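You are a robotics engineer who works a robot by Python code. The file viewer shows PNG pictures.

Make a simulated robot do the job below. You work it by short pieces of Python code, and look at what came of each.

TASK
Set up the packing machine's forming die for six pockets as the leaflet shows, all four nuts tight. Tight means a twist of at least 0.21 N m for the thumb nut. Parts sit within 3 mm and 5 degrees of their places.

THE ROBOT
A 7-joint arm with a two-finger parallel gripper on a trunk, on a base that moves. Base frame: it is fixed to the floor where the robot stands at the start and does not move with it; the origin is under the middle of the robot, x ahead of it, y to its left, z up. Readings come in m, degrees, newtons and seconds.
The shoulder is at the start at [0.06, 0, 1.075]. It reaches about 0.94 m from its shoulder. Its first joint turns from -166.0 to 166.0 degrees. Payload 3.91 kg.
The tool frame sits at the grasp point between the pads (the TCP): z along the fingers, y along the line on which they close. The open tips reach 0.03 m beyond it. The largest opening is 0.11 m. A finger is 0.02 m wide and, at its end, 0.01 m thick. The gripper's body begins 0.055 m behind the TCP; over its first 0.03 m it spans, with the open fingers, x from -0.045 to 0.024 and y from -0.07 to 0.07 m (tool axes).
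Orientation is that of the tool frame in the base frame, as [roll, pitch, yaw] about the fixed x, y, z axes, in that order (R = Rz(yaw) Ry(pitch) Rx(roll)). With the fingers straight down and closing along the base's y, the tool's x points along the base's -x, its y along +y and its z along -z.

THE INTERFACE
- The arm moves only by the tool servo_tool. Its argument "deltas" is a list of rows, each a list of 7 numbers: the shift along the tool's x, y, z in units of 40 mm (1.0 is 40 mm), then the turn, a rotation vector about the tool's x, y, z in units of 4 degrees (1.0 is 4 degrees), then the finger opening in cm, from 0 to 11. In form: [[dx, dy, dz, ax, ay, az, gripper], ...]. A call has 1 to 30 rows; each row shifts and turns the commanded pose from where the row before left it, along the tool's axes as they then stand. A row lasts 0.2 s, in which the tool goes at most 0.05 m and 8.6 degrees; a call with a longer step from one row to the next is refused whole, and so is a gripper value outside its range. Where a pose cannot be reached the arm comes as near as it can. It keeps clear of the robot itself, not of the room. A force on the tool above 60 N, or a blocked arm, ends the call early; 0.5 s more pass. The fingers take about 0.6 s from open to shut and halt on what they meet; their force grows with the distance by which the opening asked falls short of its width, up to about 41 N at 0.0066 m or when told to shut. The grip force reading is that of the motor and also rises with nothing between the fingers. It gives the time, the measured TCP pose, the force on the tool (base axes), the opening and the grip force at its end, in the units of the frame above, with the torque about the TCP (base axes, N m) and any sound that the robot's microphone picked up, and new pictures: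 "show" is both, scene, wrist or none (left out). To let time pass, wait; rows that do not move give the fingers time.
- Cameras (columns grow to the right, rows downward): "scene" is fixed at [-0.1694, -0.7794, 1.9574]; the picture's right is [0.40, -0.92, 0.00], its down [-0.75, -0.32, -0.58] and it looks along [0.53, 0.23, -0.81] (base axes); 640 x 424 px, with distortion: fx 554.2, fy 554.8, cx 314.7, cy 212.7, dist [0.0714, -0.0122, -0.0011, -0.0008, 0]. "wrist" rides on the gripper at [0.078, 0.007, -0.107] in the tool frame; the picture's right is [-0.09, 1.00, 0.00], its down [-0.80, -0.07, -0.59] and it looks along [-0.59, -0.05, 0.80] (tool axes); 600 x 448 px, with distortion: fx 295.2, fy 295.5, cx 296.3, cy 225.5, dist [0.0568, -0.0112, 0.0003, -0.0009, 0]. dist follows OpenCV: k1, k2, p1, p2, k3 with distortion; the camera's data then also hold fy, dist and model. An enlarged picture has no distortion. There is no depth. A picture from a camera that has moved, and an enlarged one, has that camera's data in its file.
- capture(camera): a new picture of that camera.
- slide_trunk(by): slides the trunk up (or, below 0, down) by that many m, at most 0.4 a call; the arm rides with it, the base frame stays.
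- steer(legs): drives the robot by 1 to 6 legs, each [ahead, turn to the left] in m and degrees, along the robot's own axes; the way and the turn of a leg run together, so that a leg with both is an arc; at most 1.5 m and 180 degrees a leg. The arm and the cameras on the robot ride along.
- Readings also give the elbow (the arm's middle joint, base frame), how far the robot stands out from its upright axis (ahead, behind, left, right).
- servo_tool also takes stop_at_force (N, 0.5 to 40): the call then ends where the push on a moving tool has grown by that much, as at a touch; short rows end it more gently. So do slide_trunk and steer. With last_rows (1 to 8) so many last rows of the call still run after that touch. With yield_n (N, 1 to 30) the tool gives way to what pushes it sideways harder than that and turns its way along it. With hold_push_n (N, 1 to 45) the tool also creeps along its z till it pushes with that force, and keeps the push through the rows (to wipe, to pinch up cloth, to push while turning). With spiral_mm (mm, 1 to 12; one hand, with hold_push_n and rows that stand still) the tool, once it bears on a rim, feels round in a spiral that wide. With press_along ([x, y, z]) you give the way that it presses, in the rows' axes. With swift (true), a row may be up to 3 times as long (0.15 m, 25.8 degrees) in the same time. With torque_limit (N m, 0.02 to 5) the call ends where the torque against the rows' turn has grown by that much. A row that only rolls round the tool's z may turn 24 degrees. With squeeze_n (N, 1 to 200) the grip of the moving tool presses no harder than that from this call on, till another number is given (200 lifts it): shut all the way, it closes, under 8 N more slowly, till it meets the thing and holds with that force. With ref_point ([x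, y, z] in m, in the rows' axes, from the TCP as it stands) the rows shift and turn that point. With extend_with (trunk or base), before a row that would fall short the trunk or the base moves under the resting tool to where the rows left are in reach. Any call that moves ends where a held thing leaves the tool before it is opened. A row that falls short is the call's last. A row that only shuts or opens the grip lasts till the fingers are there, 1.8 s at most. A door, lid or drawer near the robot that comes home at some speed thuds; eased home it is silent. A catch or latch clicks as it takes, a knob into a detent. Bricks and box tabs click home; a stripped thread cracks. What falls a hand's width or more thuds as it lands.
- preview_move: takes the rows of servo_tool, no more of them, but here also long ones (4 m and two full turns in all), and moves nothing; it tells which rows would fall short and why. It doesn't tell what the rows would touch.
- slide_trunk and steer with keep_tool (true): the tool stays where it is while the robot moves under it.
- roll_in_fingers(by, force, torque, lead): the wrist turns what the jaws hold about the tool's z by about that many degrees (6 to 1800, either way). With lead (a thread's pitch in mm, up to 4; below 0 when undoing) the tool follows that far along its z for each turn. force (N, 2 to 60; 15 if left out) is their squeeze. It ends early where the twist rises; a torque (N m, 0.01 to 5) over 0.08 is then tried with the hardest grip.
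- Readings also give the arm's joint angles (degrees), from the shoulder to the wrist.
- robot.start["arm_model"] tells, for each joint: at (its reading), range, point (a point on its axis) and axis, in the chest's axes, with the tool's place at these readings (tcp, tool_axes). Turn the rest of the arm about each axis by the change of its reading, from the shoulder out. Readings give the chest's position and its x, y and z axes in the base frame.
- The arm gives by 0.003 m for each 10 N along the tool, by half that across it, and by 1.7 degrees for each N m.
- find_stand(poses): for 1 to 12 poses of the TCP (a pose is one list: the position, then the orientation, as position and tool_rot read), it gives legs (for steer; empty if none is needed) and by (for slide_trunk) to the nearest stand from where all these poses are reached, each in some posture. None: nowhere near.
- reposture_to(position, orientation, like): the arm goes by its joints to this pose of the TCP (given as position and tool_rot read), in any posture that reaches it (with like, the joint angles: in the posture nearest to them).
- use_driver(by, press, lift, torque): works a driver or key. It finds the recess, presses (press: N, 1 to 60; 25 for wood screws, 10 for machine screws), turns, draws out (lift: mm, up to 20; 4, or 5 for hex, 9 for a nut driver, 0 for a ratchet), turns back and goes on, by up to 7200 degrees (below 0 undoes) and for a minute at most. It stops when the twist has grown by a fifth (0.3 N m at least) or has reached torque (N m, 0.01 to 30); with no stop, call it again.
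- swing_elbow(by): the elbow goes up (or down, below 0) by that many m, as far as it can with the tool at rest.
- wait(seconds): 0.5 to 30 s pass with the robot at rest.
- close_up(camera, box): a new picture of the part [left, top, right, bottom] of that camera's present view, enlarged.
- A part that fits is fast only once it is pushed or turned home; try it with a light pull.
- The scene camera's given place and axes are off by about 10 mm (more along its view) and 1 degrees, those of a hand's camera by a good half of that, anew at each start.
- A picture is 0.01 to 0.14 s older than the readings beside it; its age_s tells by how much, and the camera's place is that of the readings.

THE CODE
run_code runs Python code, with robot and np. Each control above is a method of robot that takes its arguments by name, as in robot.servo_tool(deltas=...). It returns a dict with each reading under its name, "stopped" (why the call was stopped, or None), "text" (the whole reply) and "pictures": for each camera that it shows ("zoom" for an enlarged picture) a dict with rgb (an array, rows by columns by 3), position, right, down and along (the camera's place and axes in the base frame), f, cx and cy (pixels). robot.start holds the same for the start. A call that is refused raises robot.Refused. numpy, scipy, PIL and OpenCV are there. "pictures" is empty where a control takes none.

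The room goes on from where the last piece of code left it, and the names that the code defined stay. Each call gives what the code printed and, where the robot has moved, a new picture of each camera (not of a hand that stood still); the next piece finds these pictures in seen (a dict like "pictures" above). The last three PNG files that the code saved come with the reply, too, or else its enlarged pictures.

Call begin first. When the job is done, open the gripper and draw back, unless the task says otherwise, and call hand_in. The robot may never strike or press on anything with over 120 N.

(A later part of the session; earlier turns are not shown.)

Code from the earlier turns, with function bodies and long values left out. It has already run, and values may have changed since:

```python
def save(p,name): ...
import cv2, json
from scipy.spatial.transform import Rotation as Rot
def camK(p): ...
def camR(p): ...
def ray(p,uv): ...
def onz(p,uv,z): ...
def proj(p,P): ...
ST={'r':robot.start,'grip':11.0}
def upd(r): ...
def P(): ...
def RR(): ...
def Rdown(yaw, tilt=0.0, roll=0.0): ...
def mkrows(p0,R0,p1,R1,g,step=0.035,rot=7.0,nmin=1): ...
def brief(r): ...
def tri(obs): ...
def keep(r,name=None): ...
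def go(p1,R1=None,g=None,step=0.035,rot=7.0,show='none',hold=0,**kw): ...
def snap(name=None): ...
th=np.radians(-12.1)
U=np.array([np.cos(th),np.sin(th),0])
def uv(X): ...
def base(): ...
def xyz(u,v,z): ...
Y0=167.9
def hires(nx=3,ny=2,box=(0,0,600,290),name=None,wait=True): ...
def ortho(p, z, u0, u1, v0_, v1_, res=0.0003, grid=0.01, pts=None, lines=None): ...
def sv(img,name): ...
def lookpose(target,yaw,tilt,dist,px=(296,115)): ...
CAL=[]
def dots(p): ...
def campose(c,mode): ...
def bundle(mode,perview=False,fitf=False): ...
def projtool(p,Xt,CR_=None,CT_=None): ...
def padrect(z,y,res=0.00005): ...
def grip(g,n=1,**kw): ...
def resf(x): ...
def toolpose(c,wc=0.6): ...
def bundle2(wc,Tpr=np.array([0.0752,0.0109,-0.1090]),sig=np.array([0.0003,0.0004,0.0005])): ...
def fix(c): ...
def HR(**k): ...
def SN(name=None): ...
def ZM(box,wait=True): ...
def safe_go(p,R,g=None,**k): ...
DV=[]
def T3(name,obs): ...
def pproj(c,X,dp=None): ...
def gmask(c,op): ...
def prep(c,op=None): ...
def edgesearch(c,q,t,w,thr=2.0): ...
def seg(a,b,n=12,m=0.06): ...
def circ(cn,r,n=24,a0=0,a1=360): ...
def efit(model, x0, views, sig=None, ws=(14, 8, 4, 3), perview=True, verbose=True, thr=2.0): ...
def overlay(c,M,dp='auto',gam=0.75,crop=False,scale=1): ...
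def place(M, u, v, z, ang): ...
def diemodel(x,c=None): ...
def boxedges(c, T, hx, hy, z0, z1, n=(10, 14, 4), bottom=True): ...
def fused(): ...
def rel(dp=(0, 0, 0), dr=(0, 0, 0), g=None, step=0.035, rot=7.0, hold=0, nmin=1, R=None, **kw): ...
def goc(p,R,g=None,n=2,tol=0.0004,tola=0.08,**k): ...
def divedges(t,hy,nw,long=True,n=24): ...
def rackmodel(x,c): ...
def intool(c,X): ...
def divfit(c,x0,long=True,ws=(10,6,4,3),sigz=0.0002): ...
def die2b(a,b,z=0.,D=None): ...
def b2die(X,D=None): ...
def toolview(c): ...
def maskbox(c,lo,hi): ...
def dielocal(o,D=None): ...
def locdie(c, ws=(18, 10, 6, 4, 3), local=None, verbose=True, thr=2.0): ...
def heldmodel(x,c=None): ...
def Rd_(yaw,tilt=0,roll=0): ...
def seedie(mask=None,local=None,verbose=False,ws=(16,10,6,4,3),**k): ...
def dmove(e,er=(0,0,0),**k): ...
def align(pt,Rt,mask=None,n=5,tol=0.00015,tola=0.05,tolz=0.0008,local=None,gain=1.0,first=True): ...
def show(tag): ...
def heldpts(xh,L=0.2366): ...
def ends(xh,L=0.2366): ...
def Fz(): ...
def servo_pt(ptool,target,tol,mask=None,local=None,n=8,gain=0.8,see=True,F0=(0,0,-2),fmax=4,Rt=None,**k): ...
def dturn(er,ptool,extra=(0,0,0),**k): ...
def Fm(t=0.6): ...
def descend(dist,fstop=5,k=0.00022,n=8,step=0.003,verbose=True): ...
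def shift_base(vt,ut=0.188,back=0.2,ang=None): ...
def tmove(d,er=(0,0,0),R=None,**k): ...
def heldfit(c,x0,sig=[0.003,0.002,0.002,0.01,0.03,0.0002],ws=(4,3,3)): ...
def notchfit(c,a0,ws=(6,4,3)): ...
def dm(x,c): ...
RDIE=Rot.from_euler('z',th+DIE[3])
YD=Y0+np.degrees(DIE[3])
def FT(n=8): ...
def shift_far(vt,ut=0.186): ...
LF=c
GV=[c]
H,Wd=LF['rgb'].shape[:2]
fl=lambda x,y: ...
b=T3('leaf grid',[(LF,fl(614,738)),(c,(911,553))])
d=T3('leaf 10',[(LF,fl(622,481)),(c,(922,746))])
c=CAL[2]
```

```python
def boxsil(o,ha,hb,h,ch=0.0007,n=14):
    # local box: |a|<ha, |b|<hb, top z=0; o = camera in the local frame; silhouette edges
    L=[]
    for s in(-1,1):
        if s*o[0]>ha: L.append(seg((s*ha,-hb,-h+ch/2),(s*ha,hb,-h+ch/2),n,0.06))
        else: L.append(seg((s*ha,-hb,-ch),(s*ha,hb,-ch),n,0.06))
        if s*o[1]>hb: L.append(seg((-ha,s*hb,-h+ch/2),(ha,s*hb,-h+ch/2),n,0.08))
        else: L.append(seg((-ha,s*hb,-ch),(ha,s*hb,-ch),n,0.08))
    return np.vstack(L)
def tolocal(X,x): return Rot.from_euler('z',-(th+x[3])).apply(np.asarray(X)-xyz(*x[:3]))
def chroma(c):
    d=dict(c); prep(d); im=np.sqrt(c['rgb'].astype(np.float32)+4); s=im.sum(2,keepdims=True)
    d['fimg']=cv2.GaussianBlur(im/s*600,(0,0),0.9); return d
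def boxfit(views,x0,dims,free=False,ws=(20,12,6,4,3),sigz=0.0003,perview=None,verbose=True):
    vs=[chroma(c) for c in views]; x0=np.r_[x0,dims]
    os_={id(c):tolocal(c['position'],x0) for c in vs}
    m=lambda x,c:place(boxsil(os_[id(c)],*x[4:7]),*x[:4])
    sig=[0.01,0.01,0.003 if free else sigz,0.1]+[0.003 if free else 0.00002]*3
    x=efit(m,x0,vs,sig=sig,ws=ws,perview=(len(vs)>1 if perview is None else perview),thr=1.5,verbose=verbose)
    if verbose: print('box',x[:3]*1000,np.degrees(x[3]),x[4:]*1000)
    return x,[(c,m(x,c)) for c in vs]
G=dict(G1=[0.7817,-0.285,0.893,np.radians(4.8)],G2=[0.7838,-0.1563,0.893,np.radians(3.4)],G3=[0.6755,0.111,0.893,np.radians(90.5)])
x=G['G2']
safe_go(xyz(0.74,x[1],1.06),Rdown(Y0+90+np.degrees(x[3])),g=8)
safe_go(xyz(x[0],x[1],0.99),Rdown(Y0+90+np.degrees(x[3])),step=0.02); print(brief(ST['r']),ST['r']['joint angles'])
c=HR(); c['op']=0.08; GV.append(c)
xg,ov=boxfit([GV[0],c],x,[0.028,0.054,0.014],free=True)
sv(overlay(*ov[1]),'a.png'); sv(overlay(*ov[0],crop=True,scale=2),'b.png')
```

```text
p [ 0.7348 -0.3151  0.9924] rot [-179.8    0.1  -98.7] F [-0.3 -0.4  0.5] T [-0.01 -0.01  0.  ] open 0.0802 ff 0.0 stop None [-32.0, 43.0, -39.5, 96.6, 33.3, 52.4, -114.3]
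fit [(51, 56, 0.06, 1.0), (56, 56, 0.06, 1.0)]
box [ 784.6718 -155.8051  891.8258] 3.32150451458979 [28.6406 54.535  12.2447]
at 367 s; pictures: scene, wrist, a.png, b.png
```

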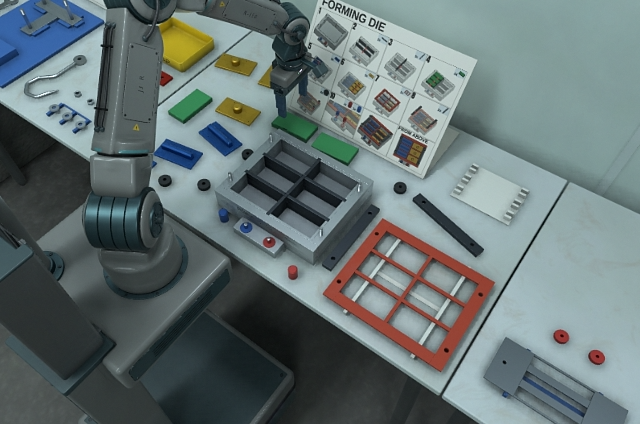

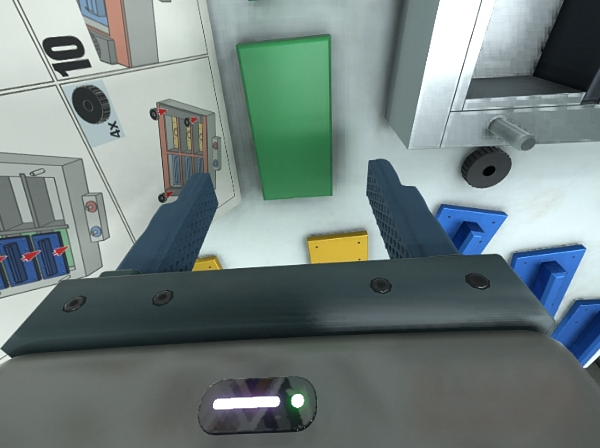

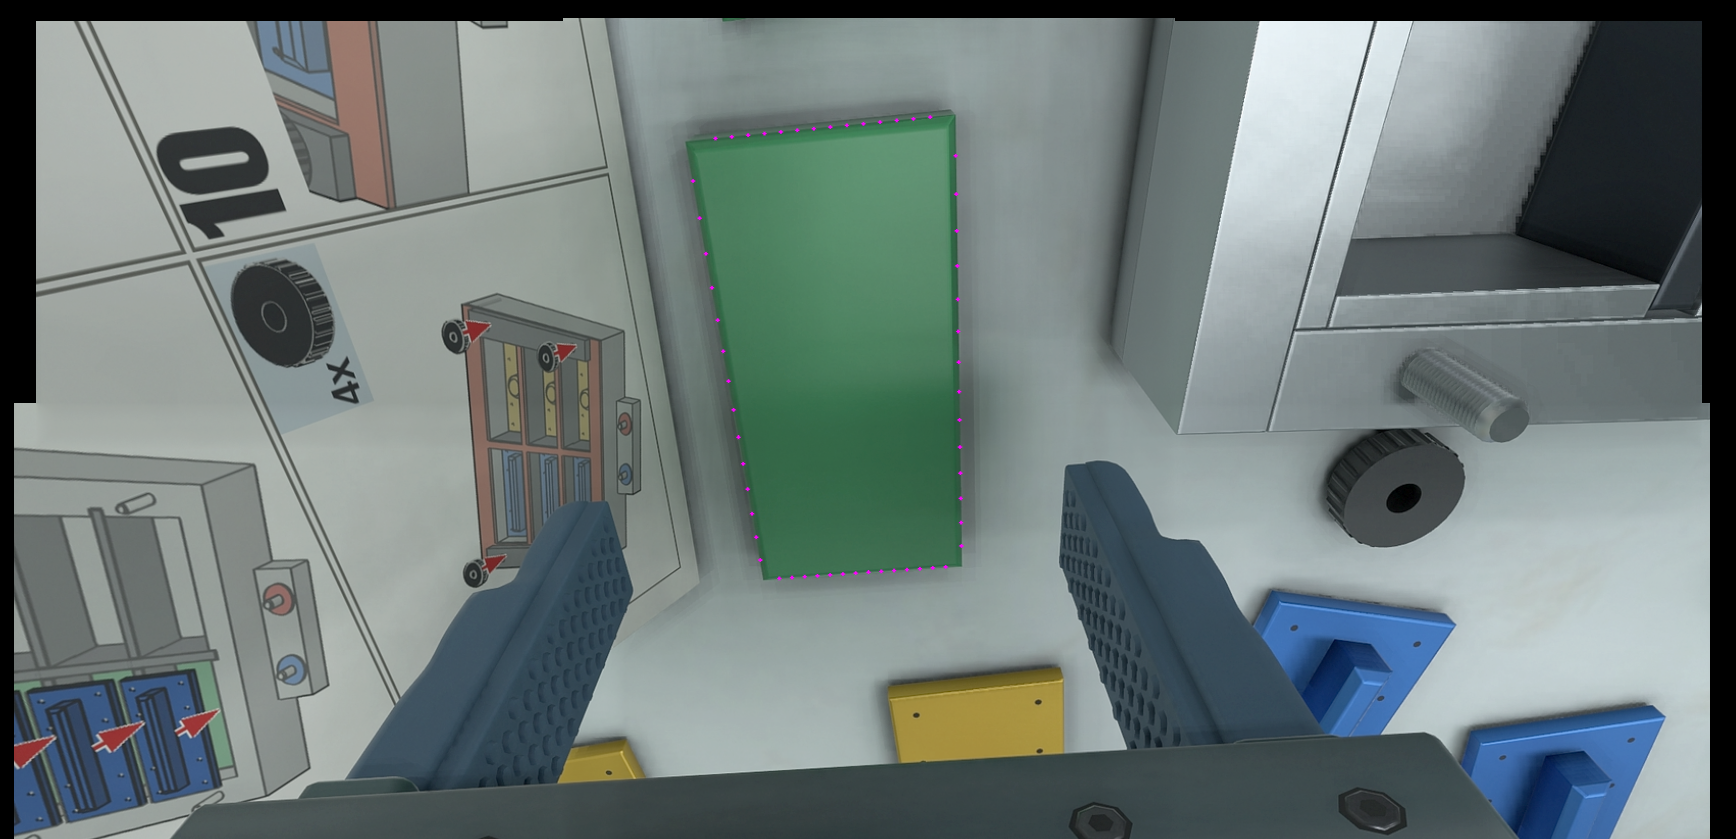

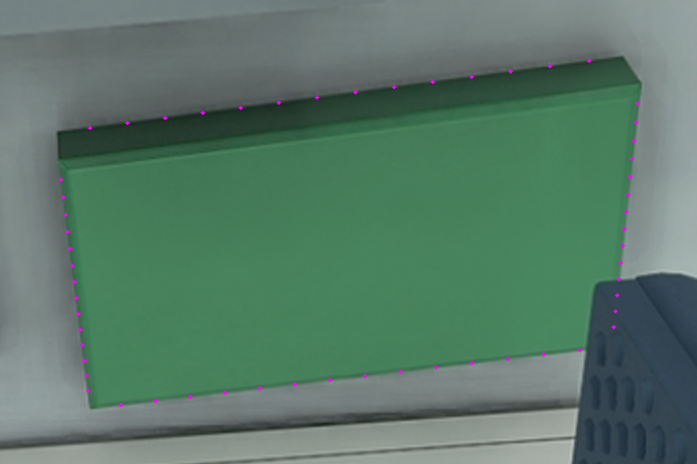

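```python
Yg=Y0+90+np.degrees(xg[3])
safe_go(xyz(xg[0],xg[1],0.935),Rdown(Yg),g=2,step=0.02)
r=rel([0,0,-0.018],step=0.001,stop_at_force=2); print(brief(r)); pf,Rf=fused(); print('green top',pf[2]-0.03,Fz())
rel([0,0,0.015]); grip(7,3)
r=rel([0,0,-0.02],step=0.004,stop_at_force=3); print(brief(r))
if not r['stopped']:
    r=rel([0,0,-0.018],step=0.001,stop_at_force=2); print(brief(r)); pf,Rf=fused(); print('table',pf[2]-0.03,Fz())
c=HR(); c['op']=0.07; save(c,'a.png'); GV.append(c)
```

```text
p [ 0.7365 -0.3173  0.9265] rot [179.9  -0.2 -98.8] F [0.  0.1 0. ] T [0. 0. 0.] open 0.0202 ff 0.1 stop stopped in row 11: the force on the tool changed by as much as was asked; the commanded pose now lies on the row's line, as far along as the tool got
green top 0.8964032266685938 [-0.5 -0.4 -0.2]
p [ 0.7346 -0.3181  0.9213] rot [179.9  -0.2 -98.8] F [ 1.  -0.5 -1. ] T [ 0.02  0.02 -0.02] open 0.0695 ff 0.0 stop None
p [ 0.735  -0.3167  0.9161] rot [179.9  -0.2 -98.8] F [0.3 0.6 0.2] T [-0.03 -0.01  0.01] open 0.0694 ff 0.0 stop stopped in row 7: the force on the tool changed by as much as was asked; the commanded pose now lies on the row's line, as far along as the tool got
table 0.88617126935827 [-0.9  0.1  0.5]
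at 377 s; pictures: scene, wrist, a.png
```

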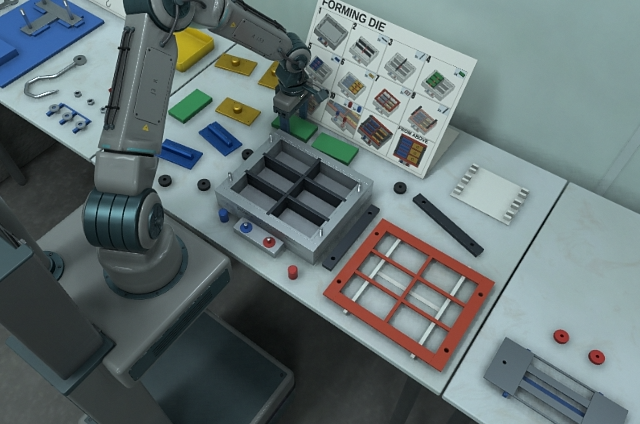

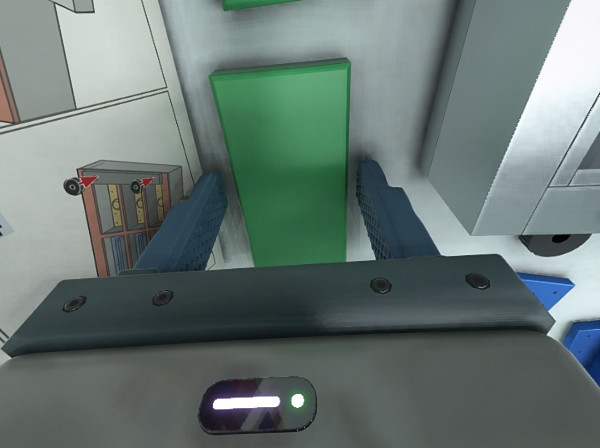

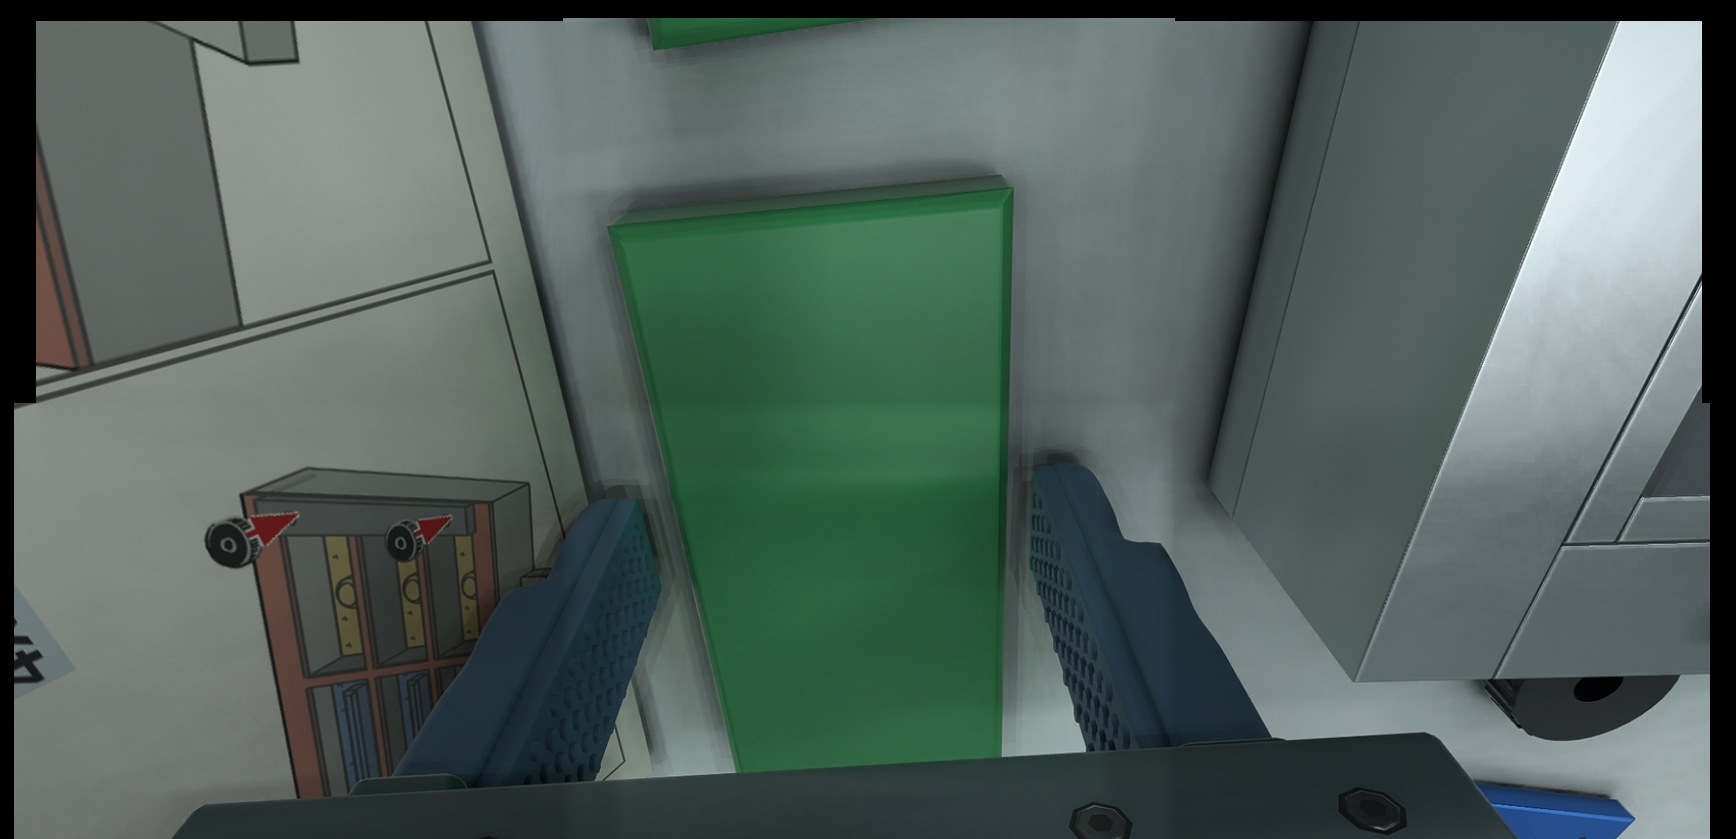

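```python
def boxtop(o,ha,hb,h,n=14):
    # lower rim of the top chamfer (z=0) all round, plus bottom edges of faces turned to the camera
    L=[]
    for s in(-1,1):
        L.append(seg((s*ha,-hb,0),(s*ha,hb,0),n,0.06)); L.append(seg((-ha,s*hb,0),(ha,s*hb,0),n,0.08))
        if s*o[0]>ha+0.03: L.append(seg((s*ha,-hb,-h),(s*ha,hb,-h),n,0.06))
        if s*o[1]>hb+0.015: L.append(seg((-ha,s*hb,-h),(ha,s*hb,-h),n,0.08))
    return np.vstack(L)
def boxfit(views,x0,dims,free=False,ws=(12,8,4,3,3),sigz=0.0003,perview=None,verbose=True,chrom=False):
    vs=[chroma(c) if chrom else c for c in views]; x0=np.r_[x0[:4],dims]
    os_={id(c):tolocal(c['position'],x0) for c in vs}
    m=lambda x,c:place(boxtop(os_[id(c)],*x[4:7]),*x[:4])
    sig=[0.01,0.01,0.005 if free else sigz,0.1]+[0.003 if free else 0.00002]*3
    x=efit(m,x0,vs,sig=sig,ws=ws,perview=(len(vs)>1 if perview is None else perview),thr=1.2,verbose=verbose)
    if verbose: print('box',x[:3]*1000,np.degrees(x[3]),x[4:]*1000)
    return x,[(c,m(x,c)) for c in vs]
for z0,ha,hb in((0.8945,0.0281,0.054),(0.892,0.0286,0.0545)):
    xg,ov=boxfit(GV,[xg[0]-0.0005,xg[1],z0,xg[3]],[ha,hb,0.014],free=True,ws=(10,8,5,4,3,3))
    print([np.round(c['dp']*1000,2) for c in GV])
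sv(overlay(*ov[2],crop=True),'a.png'); sv(overlay(*ov[0],crop=True,scale=2),'b.png')
```

```text
fit [(64, 70, 0.1, 0.89), (70, 70, 0.22, 0.89), (54, 70, 0.2, 0.74)]
box [ 783.7927 -156.8325  894.5099] 3.2778542600789713 [28.0673 53.401  13.3212]
[array([ 0.15,  0.06,  0.16, -0.04,  0.21, -0.01]), array([ 0.31,  0.17, -0.1 , -0.3 ,  0.3 , -0.24]), array([ 0.07, -0.19,  0.02,  0.34, -0.51,  0.25])]
fit [(64, 70, 0.14, 1.0), (70, 70, 0.12, 1.0), (55, 70, 0.26, 1.0)]
box [ 783.9959 -156.9528  893.3574] 3.2962701905807483 [28.2949 54.3592 12.435 ]
[array([-0.52,  0.24, -0.14, -0.36, -0.51, -0.16]), array([ 0.27,  0.13, -0.2 , -0.23,  0.27, -0.01]), array([-0.07, -0.2 ,  0.06,  0.59,  0.24,  0.16])]
at 377 s; pictures: a.png, b.png
```

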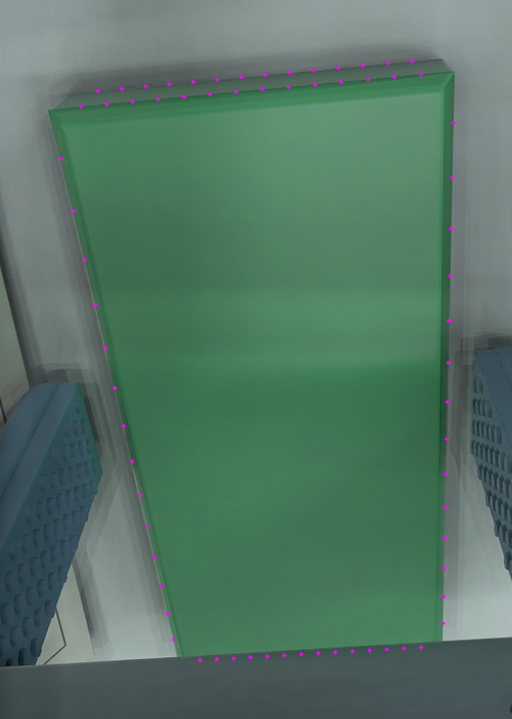

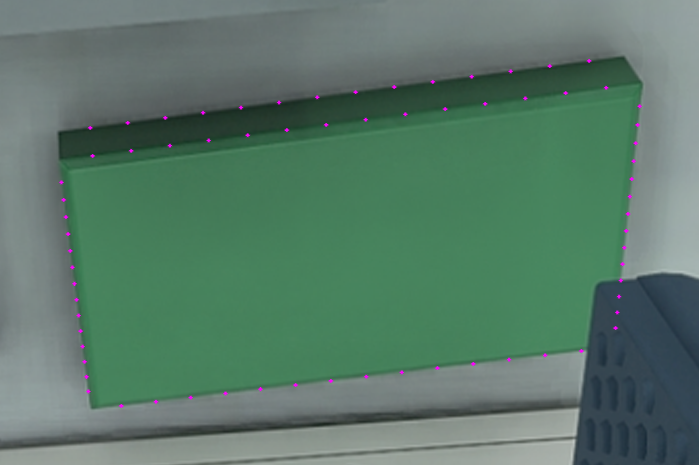

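```python
GD=xg[4:7].copy(); GZ=0.8934
def partintool(c,x):
    Xc=intool(c,xyz(*x[:3])); d=c['R'].inv().apply(Rot.from_euler('z',th+x[3]).apply([0,1,0])); d*=np.sign(d[0])
    return Xc,np.degrees(np.arctan2(d[1],d[0]))
c=GV[-1]; x1,ov=boxfit([c],xg,GD,sigz=0.001,ws=(6,4,3)); Xc,yw=partintool(c,x1); print(Xc*1000,yw)
r=tmove([Xc[0],Xc[1],Xc[2]-0.0255],[0,0,yw],R=c['R'],g=6.4); print(brief(r))
c=HR(nx=2,ny=1); c['op']=0.064; x1,ov=boxfit([c],x1,GD,sigz=0.001,ws=(8,6,4,3)); Xc,yw=partintool(c,x1); print(Xc*1000,yw)
r=grip(5.9); r=grip(4.5,1); r=upd(robot.wait(seconds=0.6)); print(brief(r))
r=rel([0,0,0.02],step=0.005); print(brief(r))
r=rel([0,0,0.07],step=0.02); print(FT(4),brief(ST['r']))
def heldbox(x,dims,n=16):
    # x: centre of rim (tool frame), yaw, pitch ; long axis along tool x
    ha,hb,h=dims; L=[seg((hb,-ha,0),(hb,ha,0),n),seg((hb,-ha,h),(hb,ha,h),n),seg((-hb,-ha,0),(-hb,ha,0),n)]+[seg((-hb,s*ha,0),(hb,s*ha,0),2*n) for s in(-1,1)]
    M=np.vstack(L); R=Rot.from_euler('zyx',x[3:6]); return np.c_[R.apply(M[:,:3])+x[:3],R.apply(M[:,3:])]
def heldboxfit(c,x0,dims,ws=(8,6,4,3)):
    prep(c); t=toolview(c); m=lambda x,c:heldbox(x,dims)
    x=efit(m,x0,[t],sig=[0.002,0.0005,0.002,0.01,0.006,0.003],ws=ws,perview=False,thr=1.2); print(' held',x[:3]*1000,np.degrees(x[3:6])); return x,t,m(x,t)
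c=HR(nx=2,ny=2,box=(150,20,450,280)); c['op']=ST['r']['opening']
xh,t,M=heldboxfit(c,[Xc[0],0,Xc[2],0,0,0],GD); sv(overlay(t,M),'a.png')
```

```text
fit [(55, 70, 0.25, 1.0)]
box [ 783.4454 -157.31    893.1818] 3.268593827582986 [28.2966 54.3592 12.4304]
[ 0.7396  1.4031 22.9946] 0.07551443420445207
p [ 0.734  -0.3182  0.9181] rot [179.9  -0.2 -98.8] F [0.3 0.2 0.1] T [ 0.01  0.   -0.01] open 0.0642 ff 0.0 stop None
fit [(55, 70, 0.15, 0.98)]
box [ 783.0619 -157.6089  892.8894] 3.2409477249774366 [28.2949 54.3592 12.4338]
[ 0.2004  0.3627 25.1378] 0.09708892917052632
p [ 0.734  -0.3181  0.9181] rot [179.9  -0.2 -98.8] F [ 0.1 -0.9 -0.1] T [ 0.05 -0.02  0.01] open 0.0559 ff 41.5 stop None
p [ 0.7354 -0.3176  0.9397] rot [179.9  -0.3 -98.8] F [-0.1  0.1 -1.6] T [-0.02  0.01 -0.02] open 0.0559 ff 41.0 stop None
(array([-0.1183,  0.0775, -1.45  ]), array([ 0.0151,  0.0134, -0.005 ])) p [ 0.7325 -0.3183  1.0083] rot [179.9  -0.2 -98.8] F [-1.2  0.4 -1.9] T [0.02 0.03 0.  ] open 0.0559 ff 41.2 stop None
fit [(76, 112, 0.15, 0.97)]
 held [ 0.1902  0.0461 24.6959] [ 0.0882 -0.2129  0.0857]
at 385 s; pictures: scene, wrist, a.png
```

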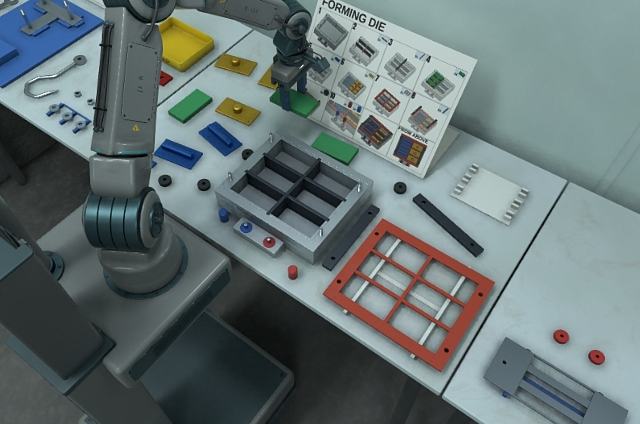

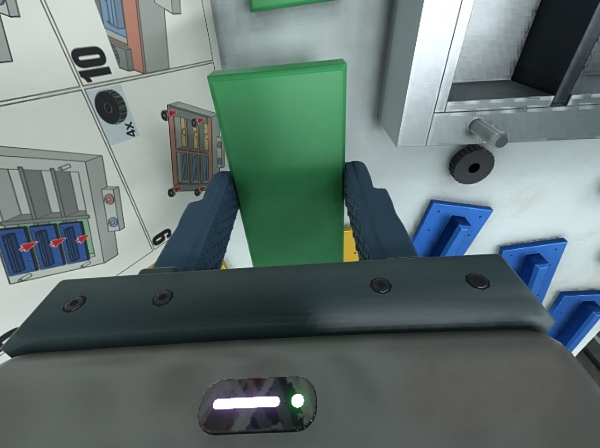

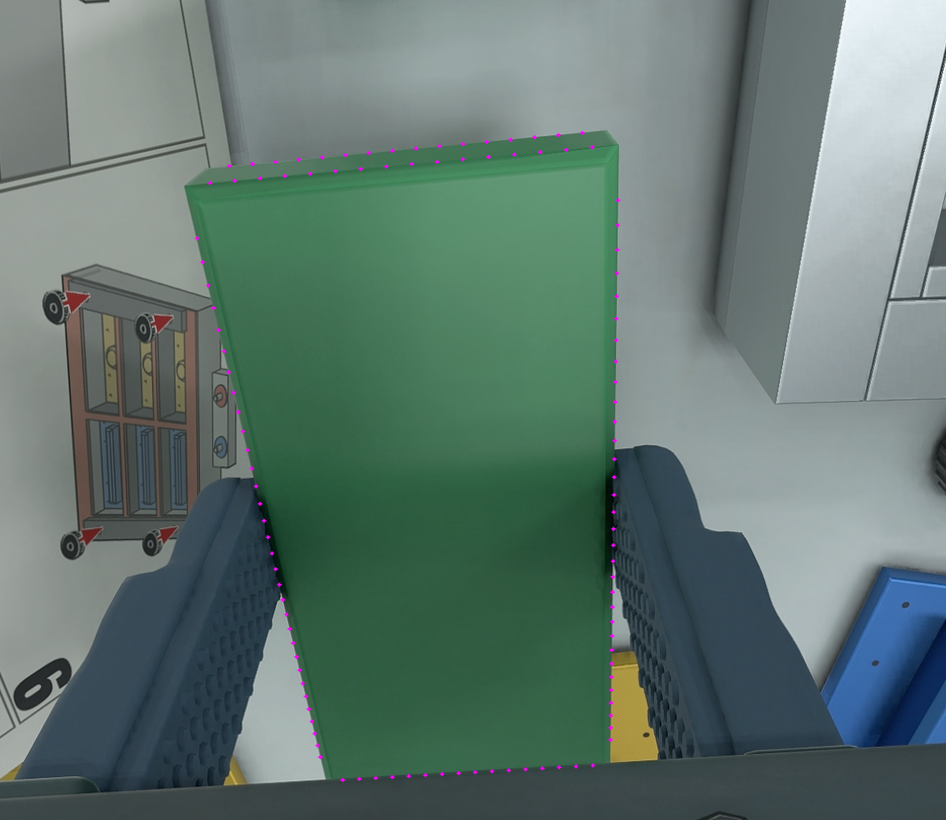

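```python
def indie(c,ML):
    Rx=Rot.from_rotvec(c['x'][3:]); cp=c['P']; X=RDIE.apply(ML[:,:3])+die2b(0,0,0)
    return np.c_[Rx.apply(X-cp)+cp+c['x'][:3],(Rx*RDIE).apply(ML[:,3:])]
def gridlocal(x,n=12):
    a1,a2,b0,z,t=x[:5]; M=[]
    for s in(-1,1):
        for a in(a1,a2):
            for k in(-1,1): M.append(seg((a+s*t,k*0.008,z),(a+s*t,k*0.11,z),n))
        for l0,l1 in((-0.092,-0.04),(-0.026,0.026),(0.04,0.092)): M.append(seg((l0,b0+s*t,z),(l1,b0+s*t,z),n//2+1))
    return np.vstack(M)
c=ST['c']
xgrid=efit(lambda x,c:indie(c,gridlocal(x)),[0.033,-0.033,0,-0.0032,0.004],[c],sig=[0.001,0.001,0.001,0.001,0.0002],ws=(5,4,3),perview=False,thr=1.2); print(xgrid*1000)
sv(overlay(c,indie(c,gridlocal(xgrid)),crop=True),'b.png')
safe_go(xyz(0.74,-0.2,1.035),Rdown(YD+90),step=0.025)
safe_go(die2b(0.066,0.059,0.095),Rdown(YD+90),step=0.025)
safe_go(die2b(0.066,0.059,0.052),Rdown(YD+90),step=0.01); print(brief(ST['r']),ST['r']['joint angles'])
def diegrid(o): return np.vstack([dielocal(o),gridlocal(xgrid)])
MG=((-0.056,-0.0295,0.022),(0.056,0.0295,0.040))
seedie(MG,diegrid,verbose=True); sv(overlay(ST['c'],ST['c']['M']),'a.png')
```

```text
fit [(124, 138, 0.26, 0.94)]
[ 34.3689 -32.0794   0.4895  -2.5729   3.8895]
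p [ 0.5988 -0.3758  0.9911] rot [-179.7    0.  -101.8] F [-1.1 -0.2 -1. ] T [0.   0.02 0.01] open 0.0559 ff 41.0 stop None [-28.1, 29.7, -41.6, 121.3, 31.1, 39.6, -125.0]
fit [(116, 442, 0.24, 0.81)]
 off [-0.4928 -0.2661  0.8044] [ 0.0235 -0.0456 -0.0237] tool in die [66.1215 59.1697 52.3273] [-179.8    -0.05  -89.95]
at 389 s; pictures: scene, wrist, b.png, a.png
```

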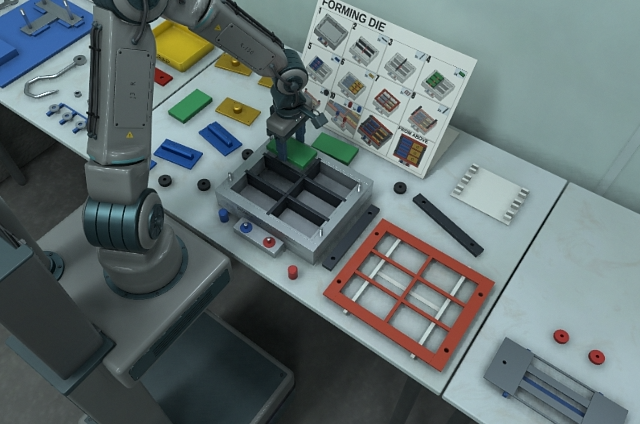

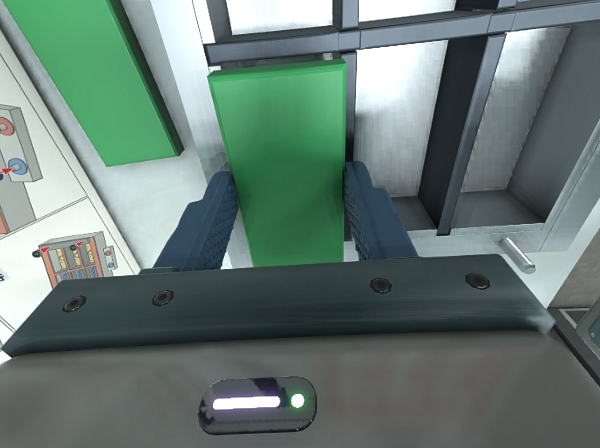

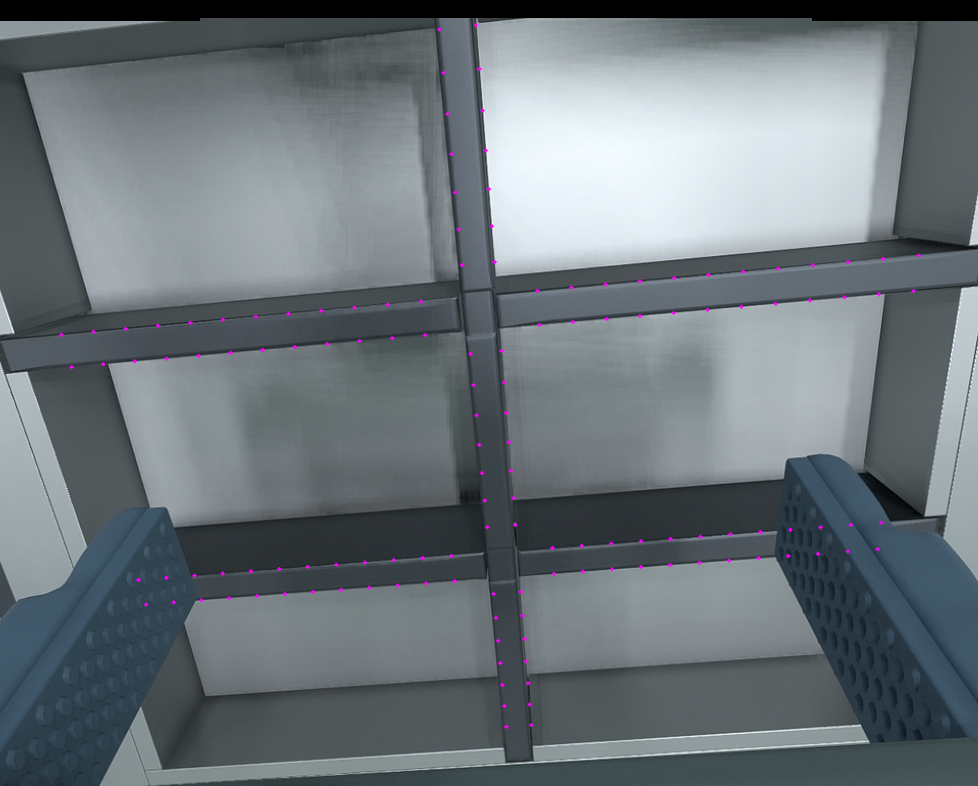

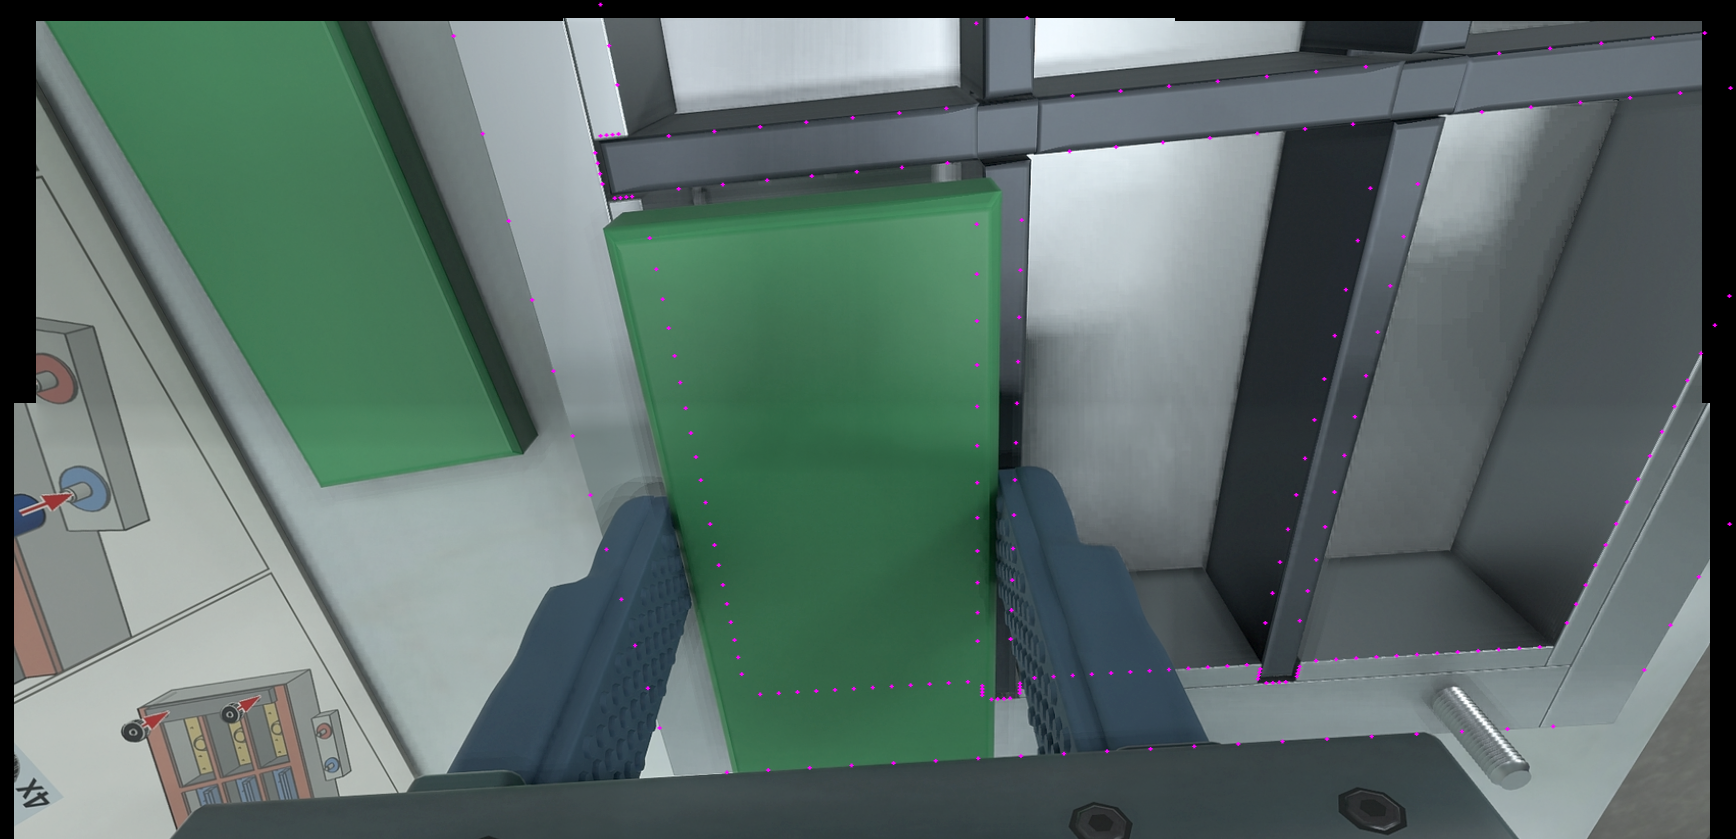

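```python
c=ST['c']; locdie(c,local=dielocal,ws=(6,4,3))
xgrid=efit(lambda x,c:indie(c,gridlocal(x)),[0.033,-0.033,0,-0.003,0.004],[c],sig=[0.001,0.001,0.001,0.001,0.0002],ws=(8,5,4,3),perview=False,thr=1.2); print(xgrid*1000)
seedie(MG,diegrid,verbose=True,ws=(6,4,3)); sv(overlay(ST['c'],ST['c']['M']),'a.png')
```

```text
fit [(62, 304, 0.17, 1.0)]
 off [-0.4564  0.1911  0.5226] [-0.0256  0.0416  0.0886] tool in die [66.0833 58.7125 52.6098] [-179.73    0.01  -90.06]
fit [(68, 138, 0.39, 0.84)]
[ 32.9591 -33.7633   0.1808  -2.6349   3.8885]
fit [(130, 442, 0.27, 0.97)]
 off [-0.3712  0.1224  0.5387] [-0.0609  0.0449  0.0476] tool in die [66.1151 58.6995 52.5895] [-179.74    0.05  -90.02]
at 390 s; pictures: scene, wrist, a.png
```

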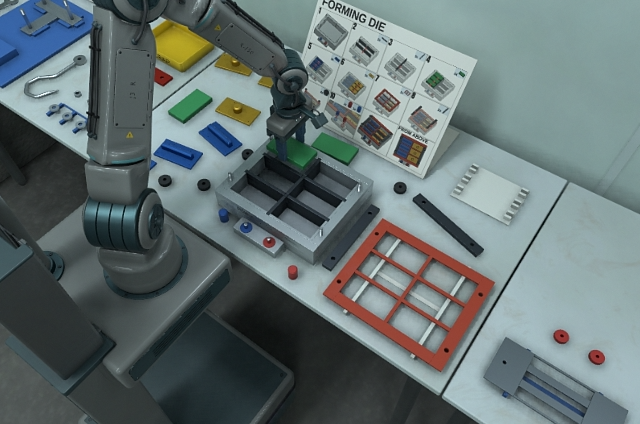

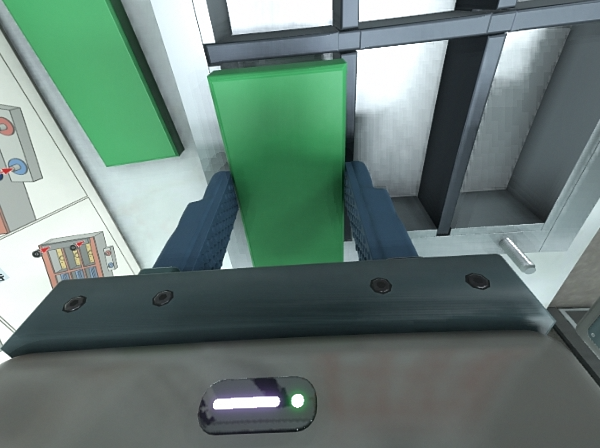

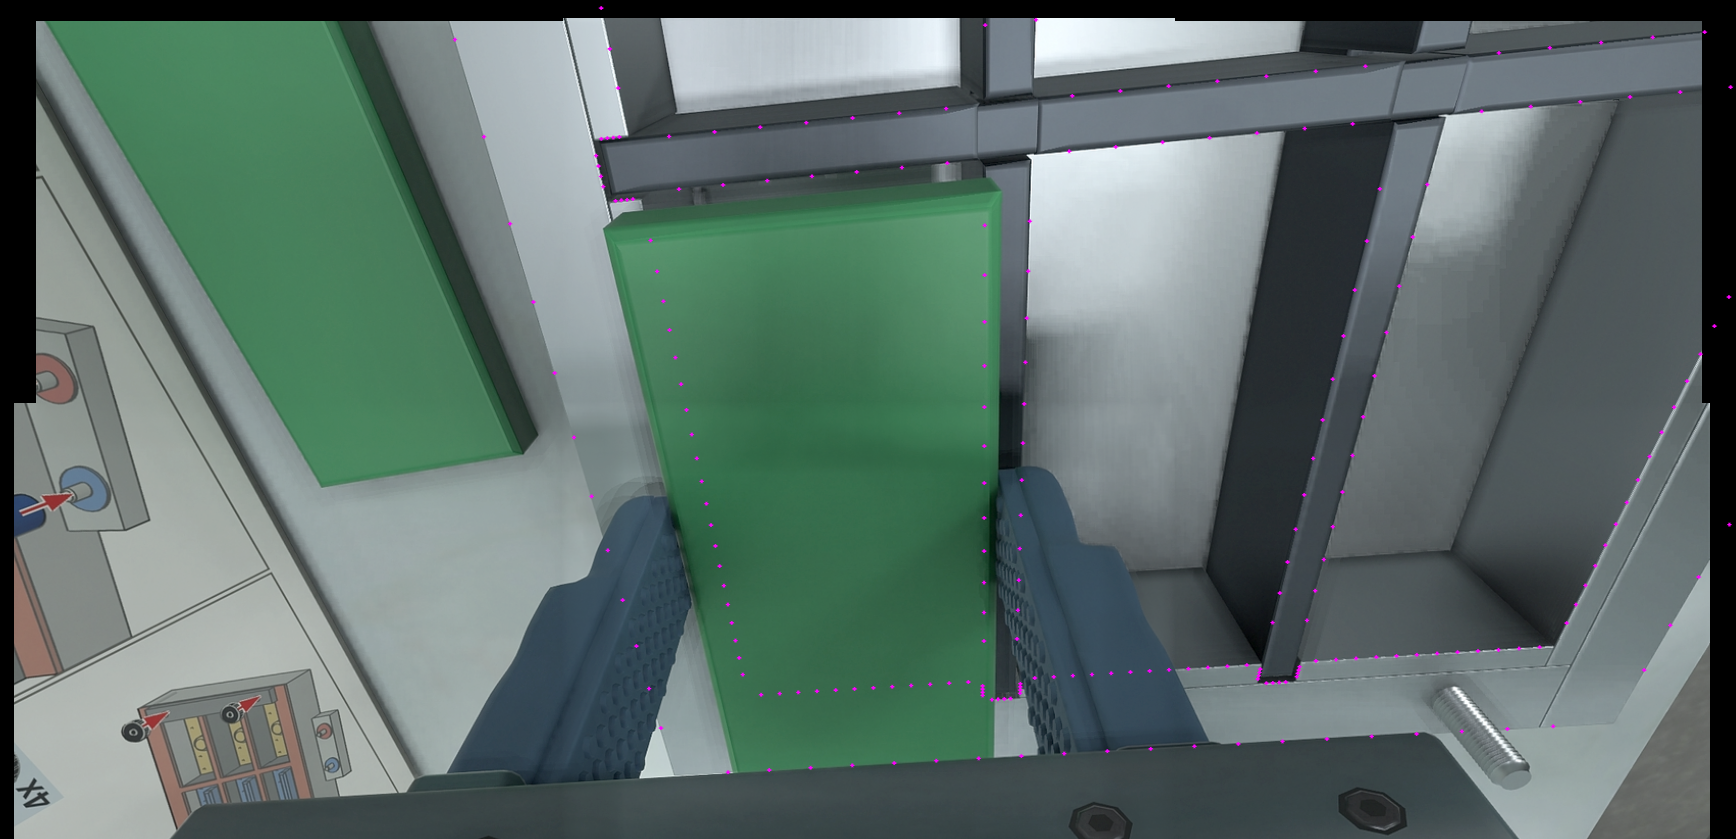

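```python
PA=[0.0660,-0.0002,-0.0662]; PB=[0.05905,-0.0589]
def report(pb):
    q=ST['pd']+ST['Rd'].apply(pb); eu=ST['Rd'].as_euler('xyz',degrees=True); eu[0]=eu[0]%360-180
    print('part',np.round(q*1000,2),'tool z',round(ST['pd'][2]*1000,2),'rot',np.round(eu,2),'F',ST['r']['contact_force'],'T',ST['r']['torque']); return q
pb=xh[:3]+[0,0,0.0139]
Rh=Rot.from_euler('zyx',xh[3:6]); Rt=Rd_(-90)*Rh.inv()
ok=servo_pt(pb,[PA[0],PB[0],0.002],[0.0003,0.0003,0.001],MG,diegrid,see=False,Rt=Rt,n=10,F0=(0,0,-1.45),ws=(10,6,4,3)); print(ok)
r=dmove([0,0,0.031-ST['pd'][2]],step=0.0015,stop_at_force=3); print(brief(r))
seedie(MG,diegrid,ws=(10,6,4,3)); report(pb); print(FT(3)); sv(overlay(ST['c'],ST['c']['M'])[:,400:1300],'a.png')
```

```text
0 err [ -0.25   0.51 -11.99] rot [-0.26  0.35  0.11] F [-0.6, 0.2, -1.2] off [-0.4  0.1  0.5]
1 err [0.58 0.46 0.26] rot [-0.48  0.1   0.38] F [-0.1, -1.2, -1.4] off [-0.5 -0.1  0.1]
2 err [-0.25 -0.05  0.97] rot [ 0.32 -0.23 -0.13] F [-0.1, -0.6, -1.4] off [-0.2  0.3  0.3]
True
p [ 0.5987 -0.3735  0.9686] rot [ 179.6   -0.7 -101.6] F [ 0.4 -0.6 -1.7] T [ 0.02 -0.01  0.  ] open 0.0559 ff 41.1 stop None
part [65.68 59.2  -7.01] tool z 31.58 rot [ -0.4   -0.56 -89.81] F [0.0, -0.3, -2.0] T [-0.01, -0.03, 0.01]
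(array([ 0.4364,  0.1933, -1.5   ]), array([-0.0112,  0.0045, -0.0167]))
at 396 s; pictures: scene, wrist, a.png
```

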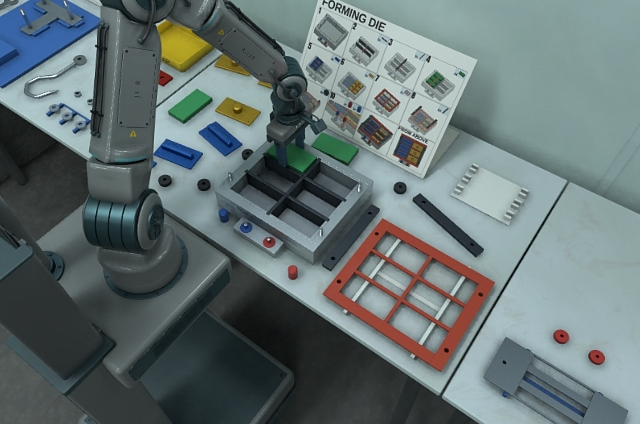

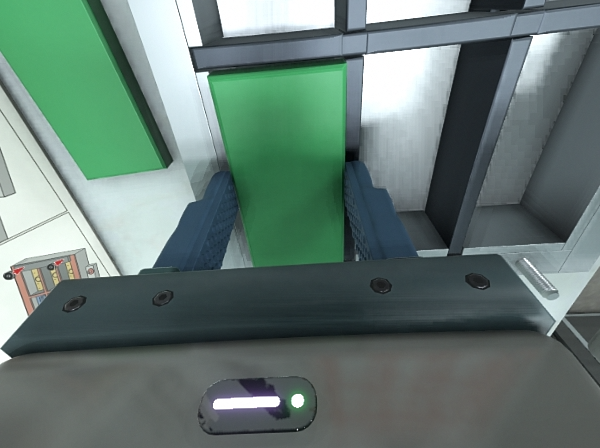

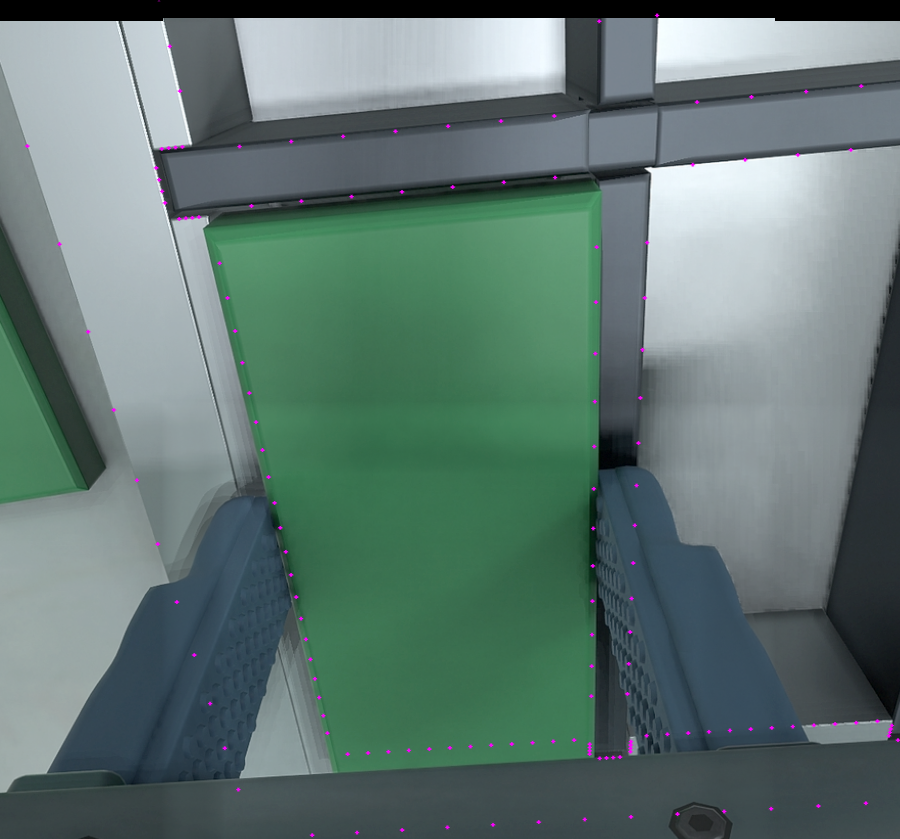

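```python
r=grip(6.6,3); print(r['text'])
r=rel([0,0,0.03],step=0.015)
seedie(None,diegrid,verbose=True); sv(ST['c']['rgb'][:,400:1300],'a.png')
```

```text
t: 397.2
position: [0.5988, -0.3733, 0.9687]
tool_rot: [179.7, -0.7, -101.6]
contact_force: [0.3, 0.7, 0.3]
mean force: [0.16, 0.24, -0.57]
torque: [0.01, 0.0, 0.0]
opening: 0.0661
finger_force: 0.1
joint angles: [-26.6, 32.1, -39.4, 121.6, 32.5, 37.3, -125.9]
elbow: [0.4261, -0.208, 1.4346]
joints allow a turn about the tool's z of: [330.0, -130.0]
trunk travel left (down, up): [-0.572, 0.038]
robot x, y, heading: [0.1408, -0.2278, -12.2]
stands out: [0.538, 0.253, 0.258, 0.258]
chest position: [0.1426, -0.2287, 1.1276]
chest axes: [[0.977, -0.2135, -0.0001], [0.2135, 0.977, -0.0001], [0.0001, 0.0001, 1.0]]
fit [(211, 442, 0.29, 0.89)]
 off [ 0.5105 -0.255  -0.8566] [0.0023 0.0387 0.0094] tool in die [65.1374 60.8174 62.3793] [179.75  -0.66 -89.79]
at 399 s; pictures: scene, wrist, a.png
```

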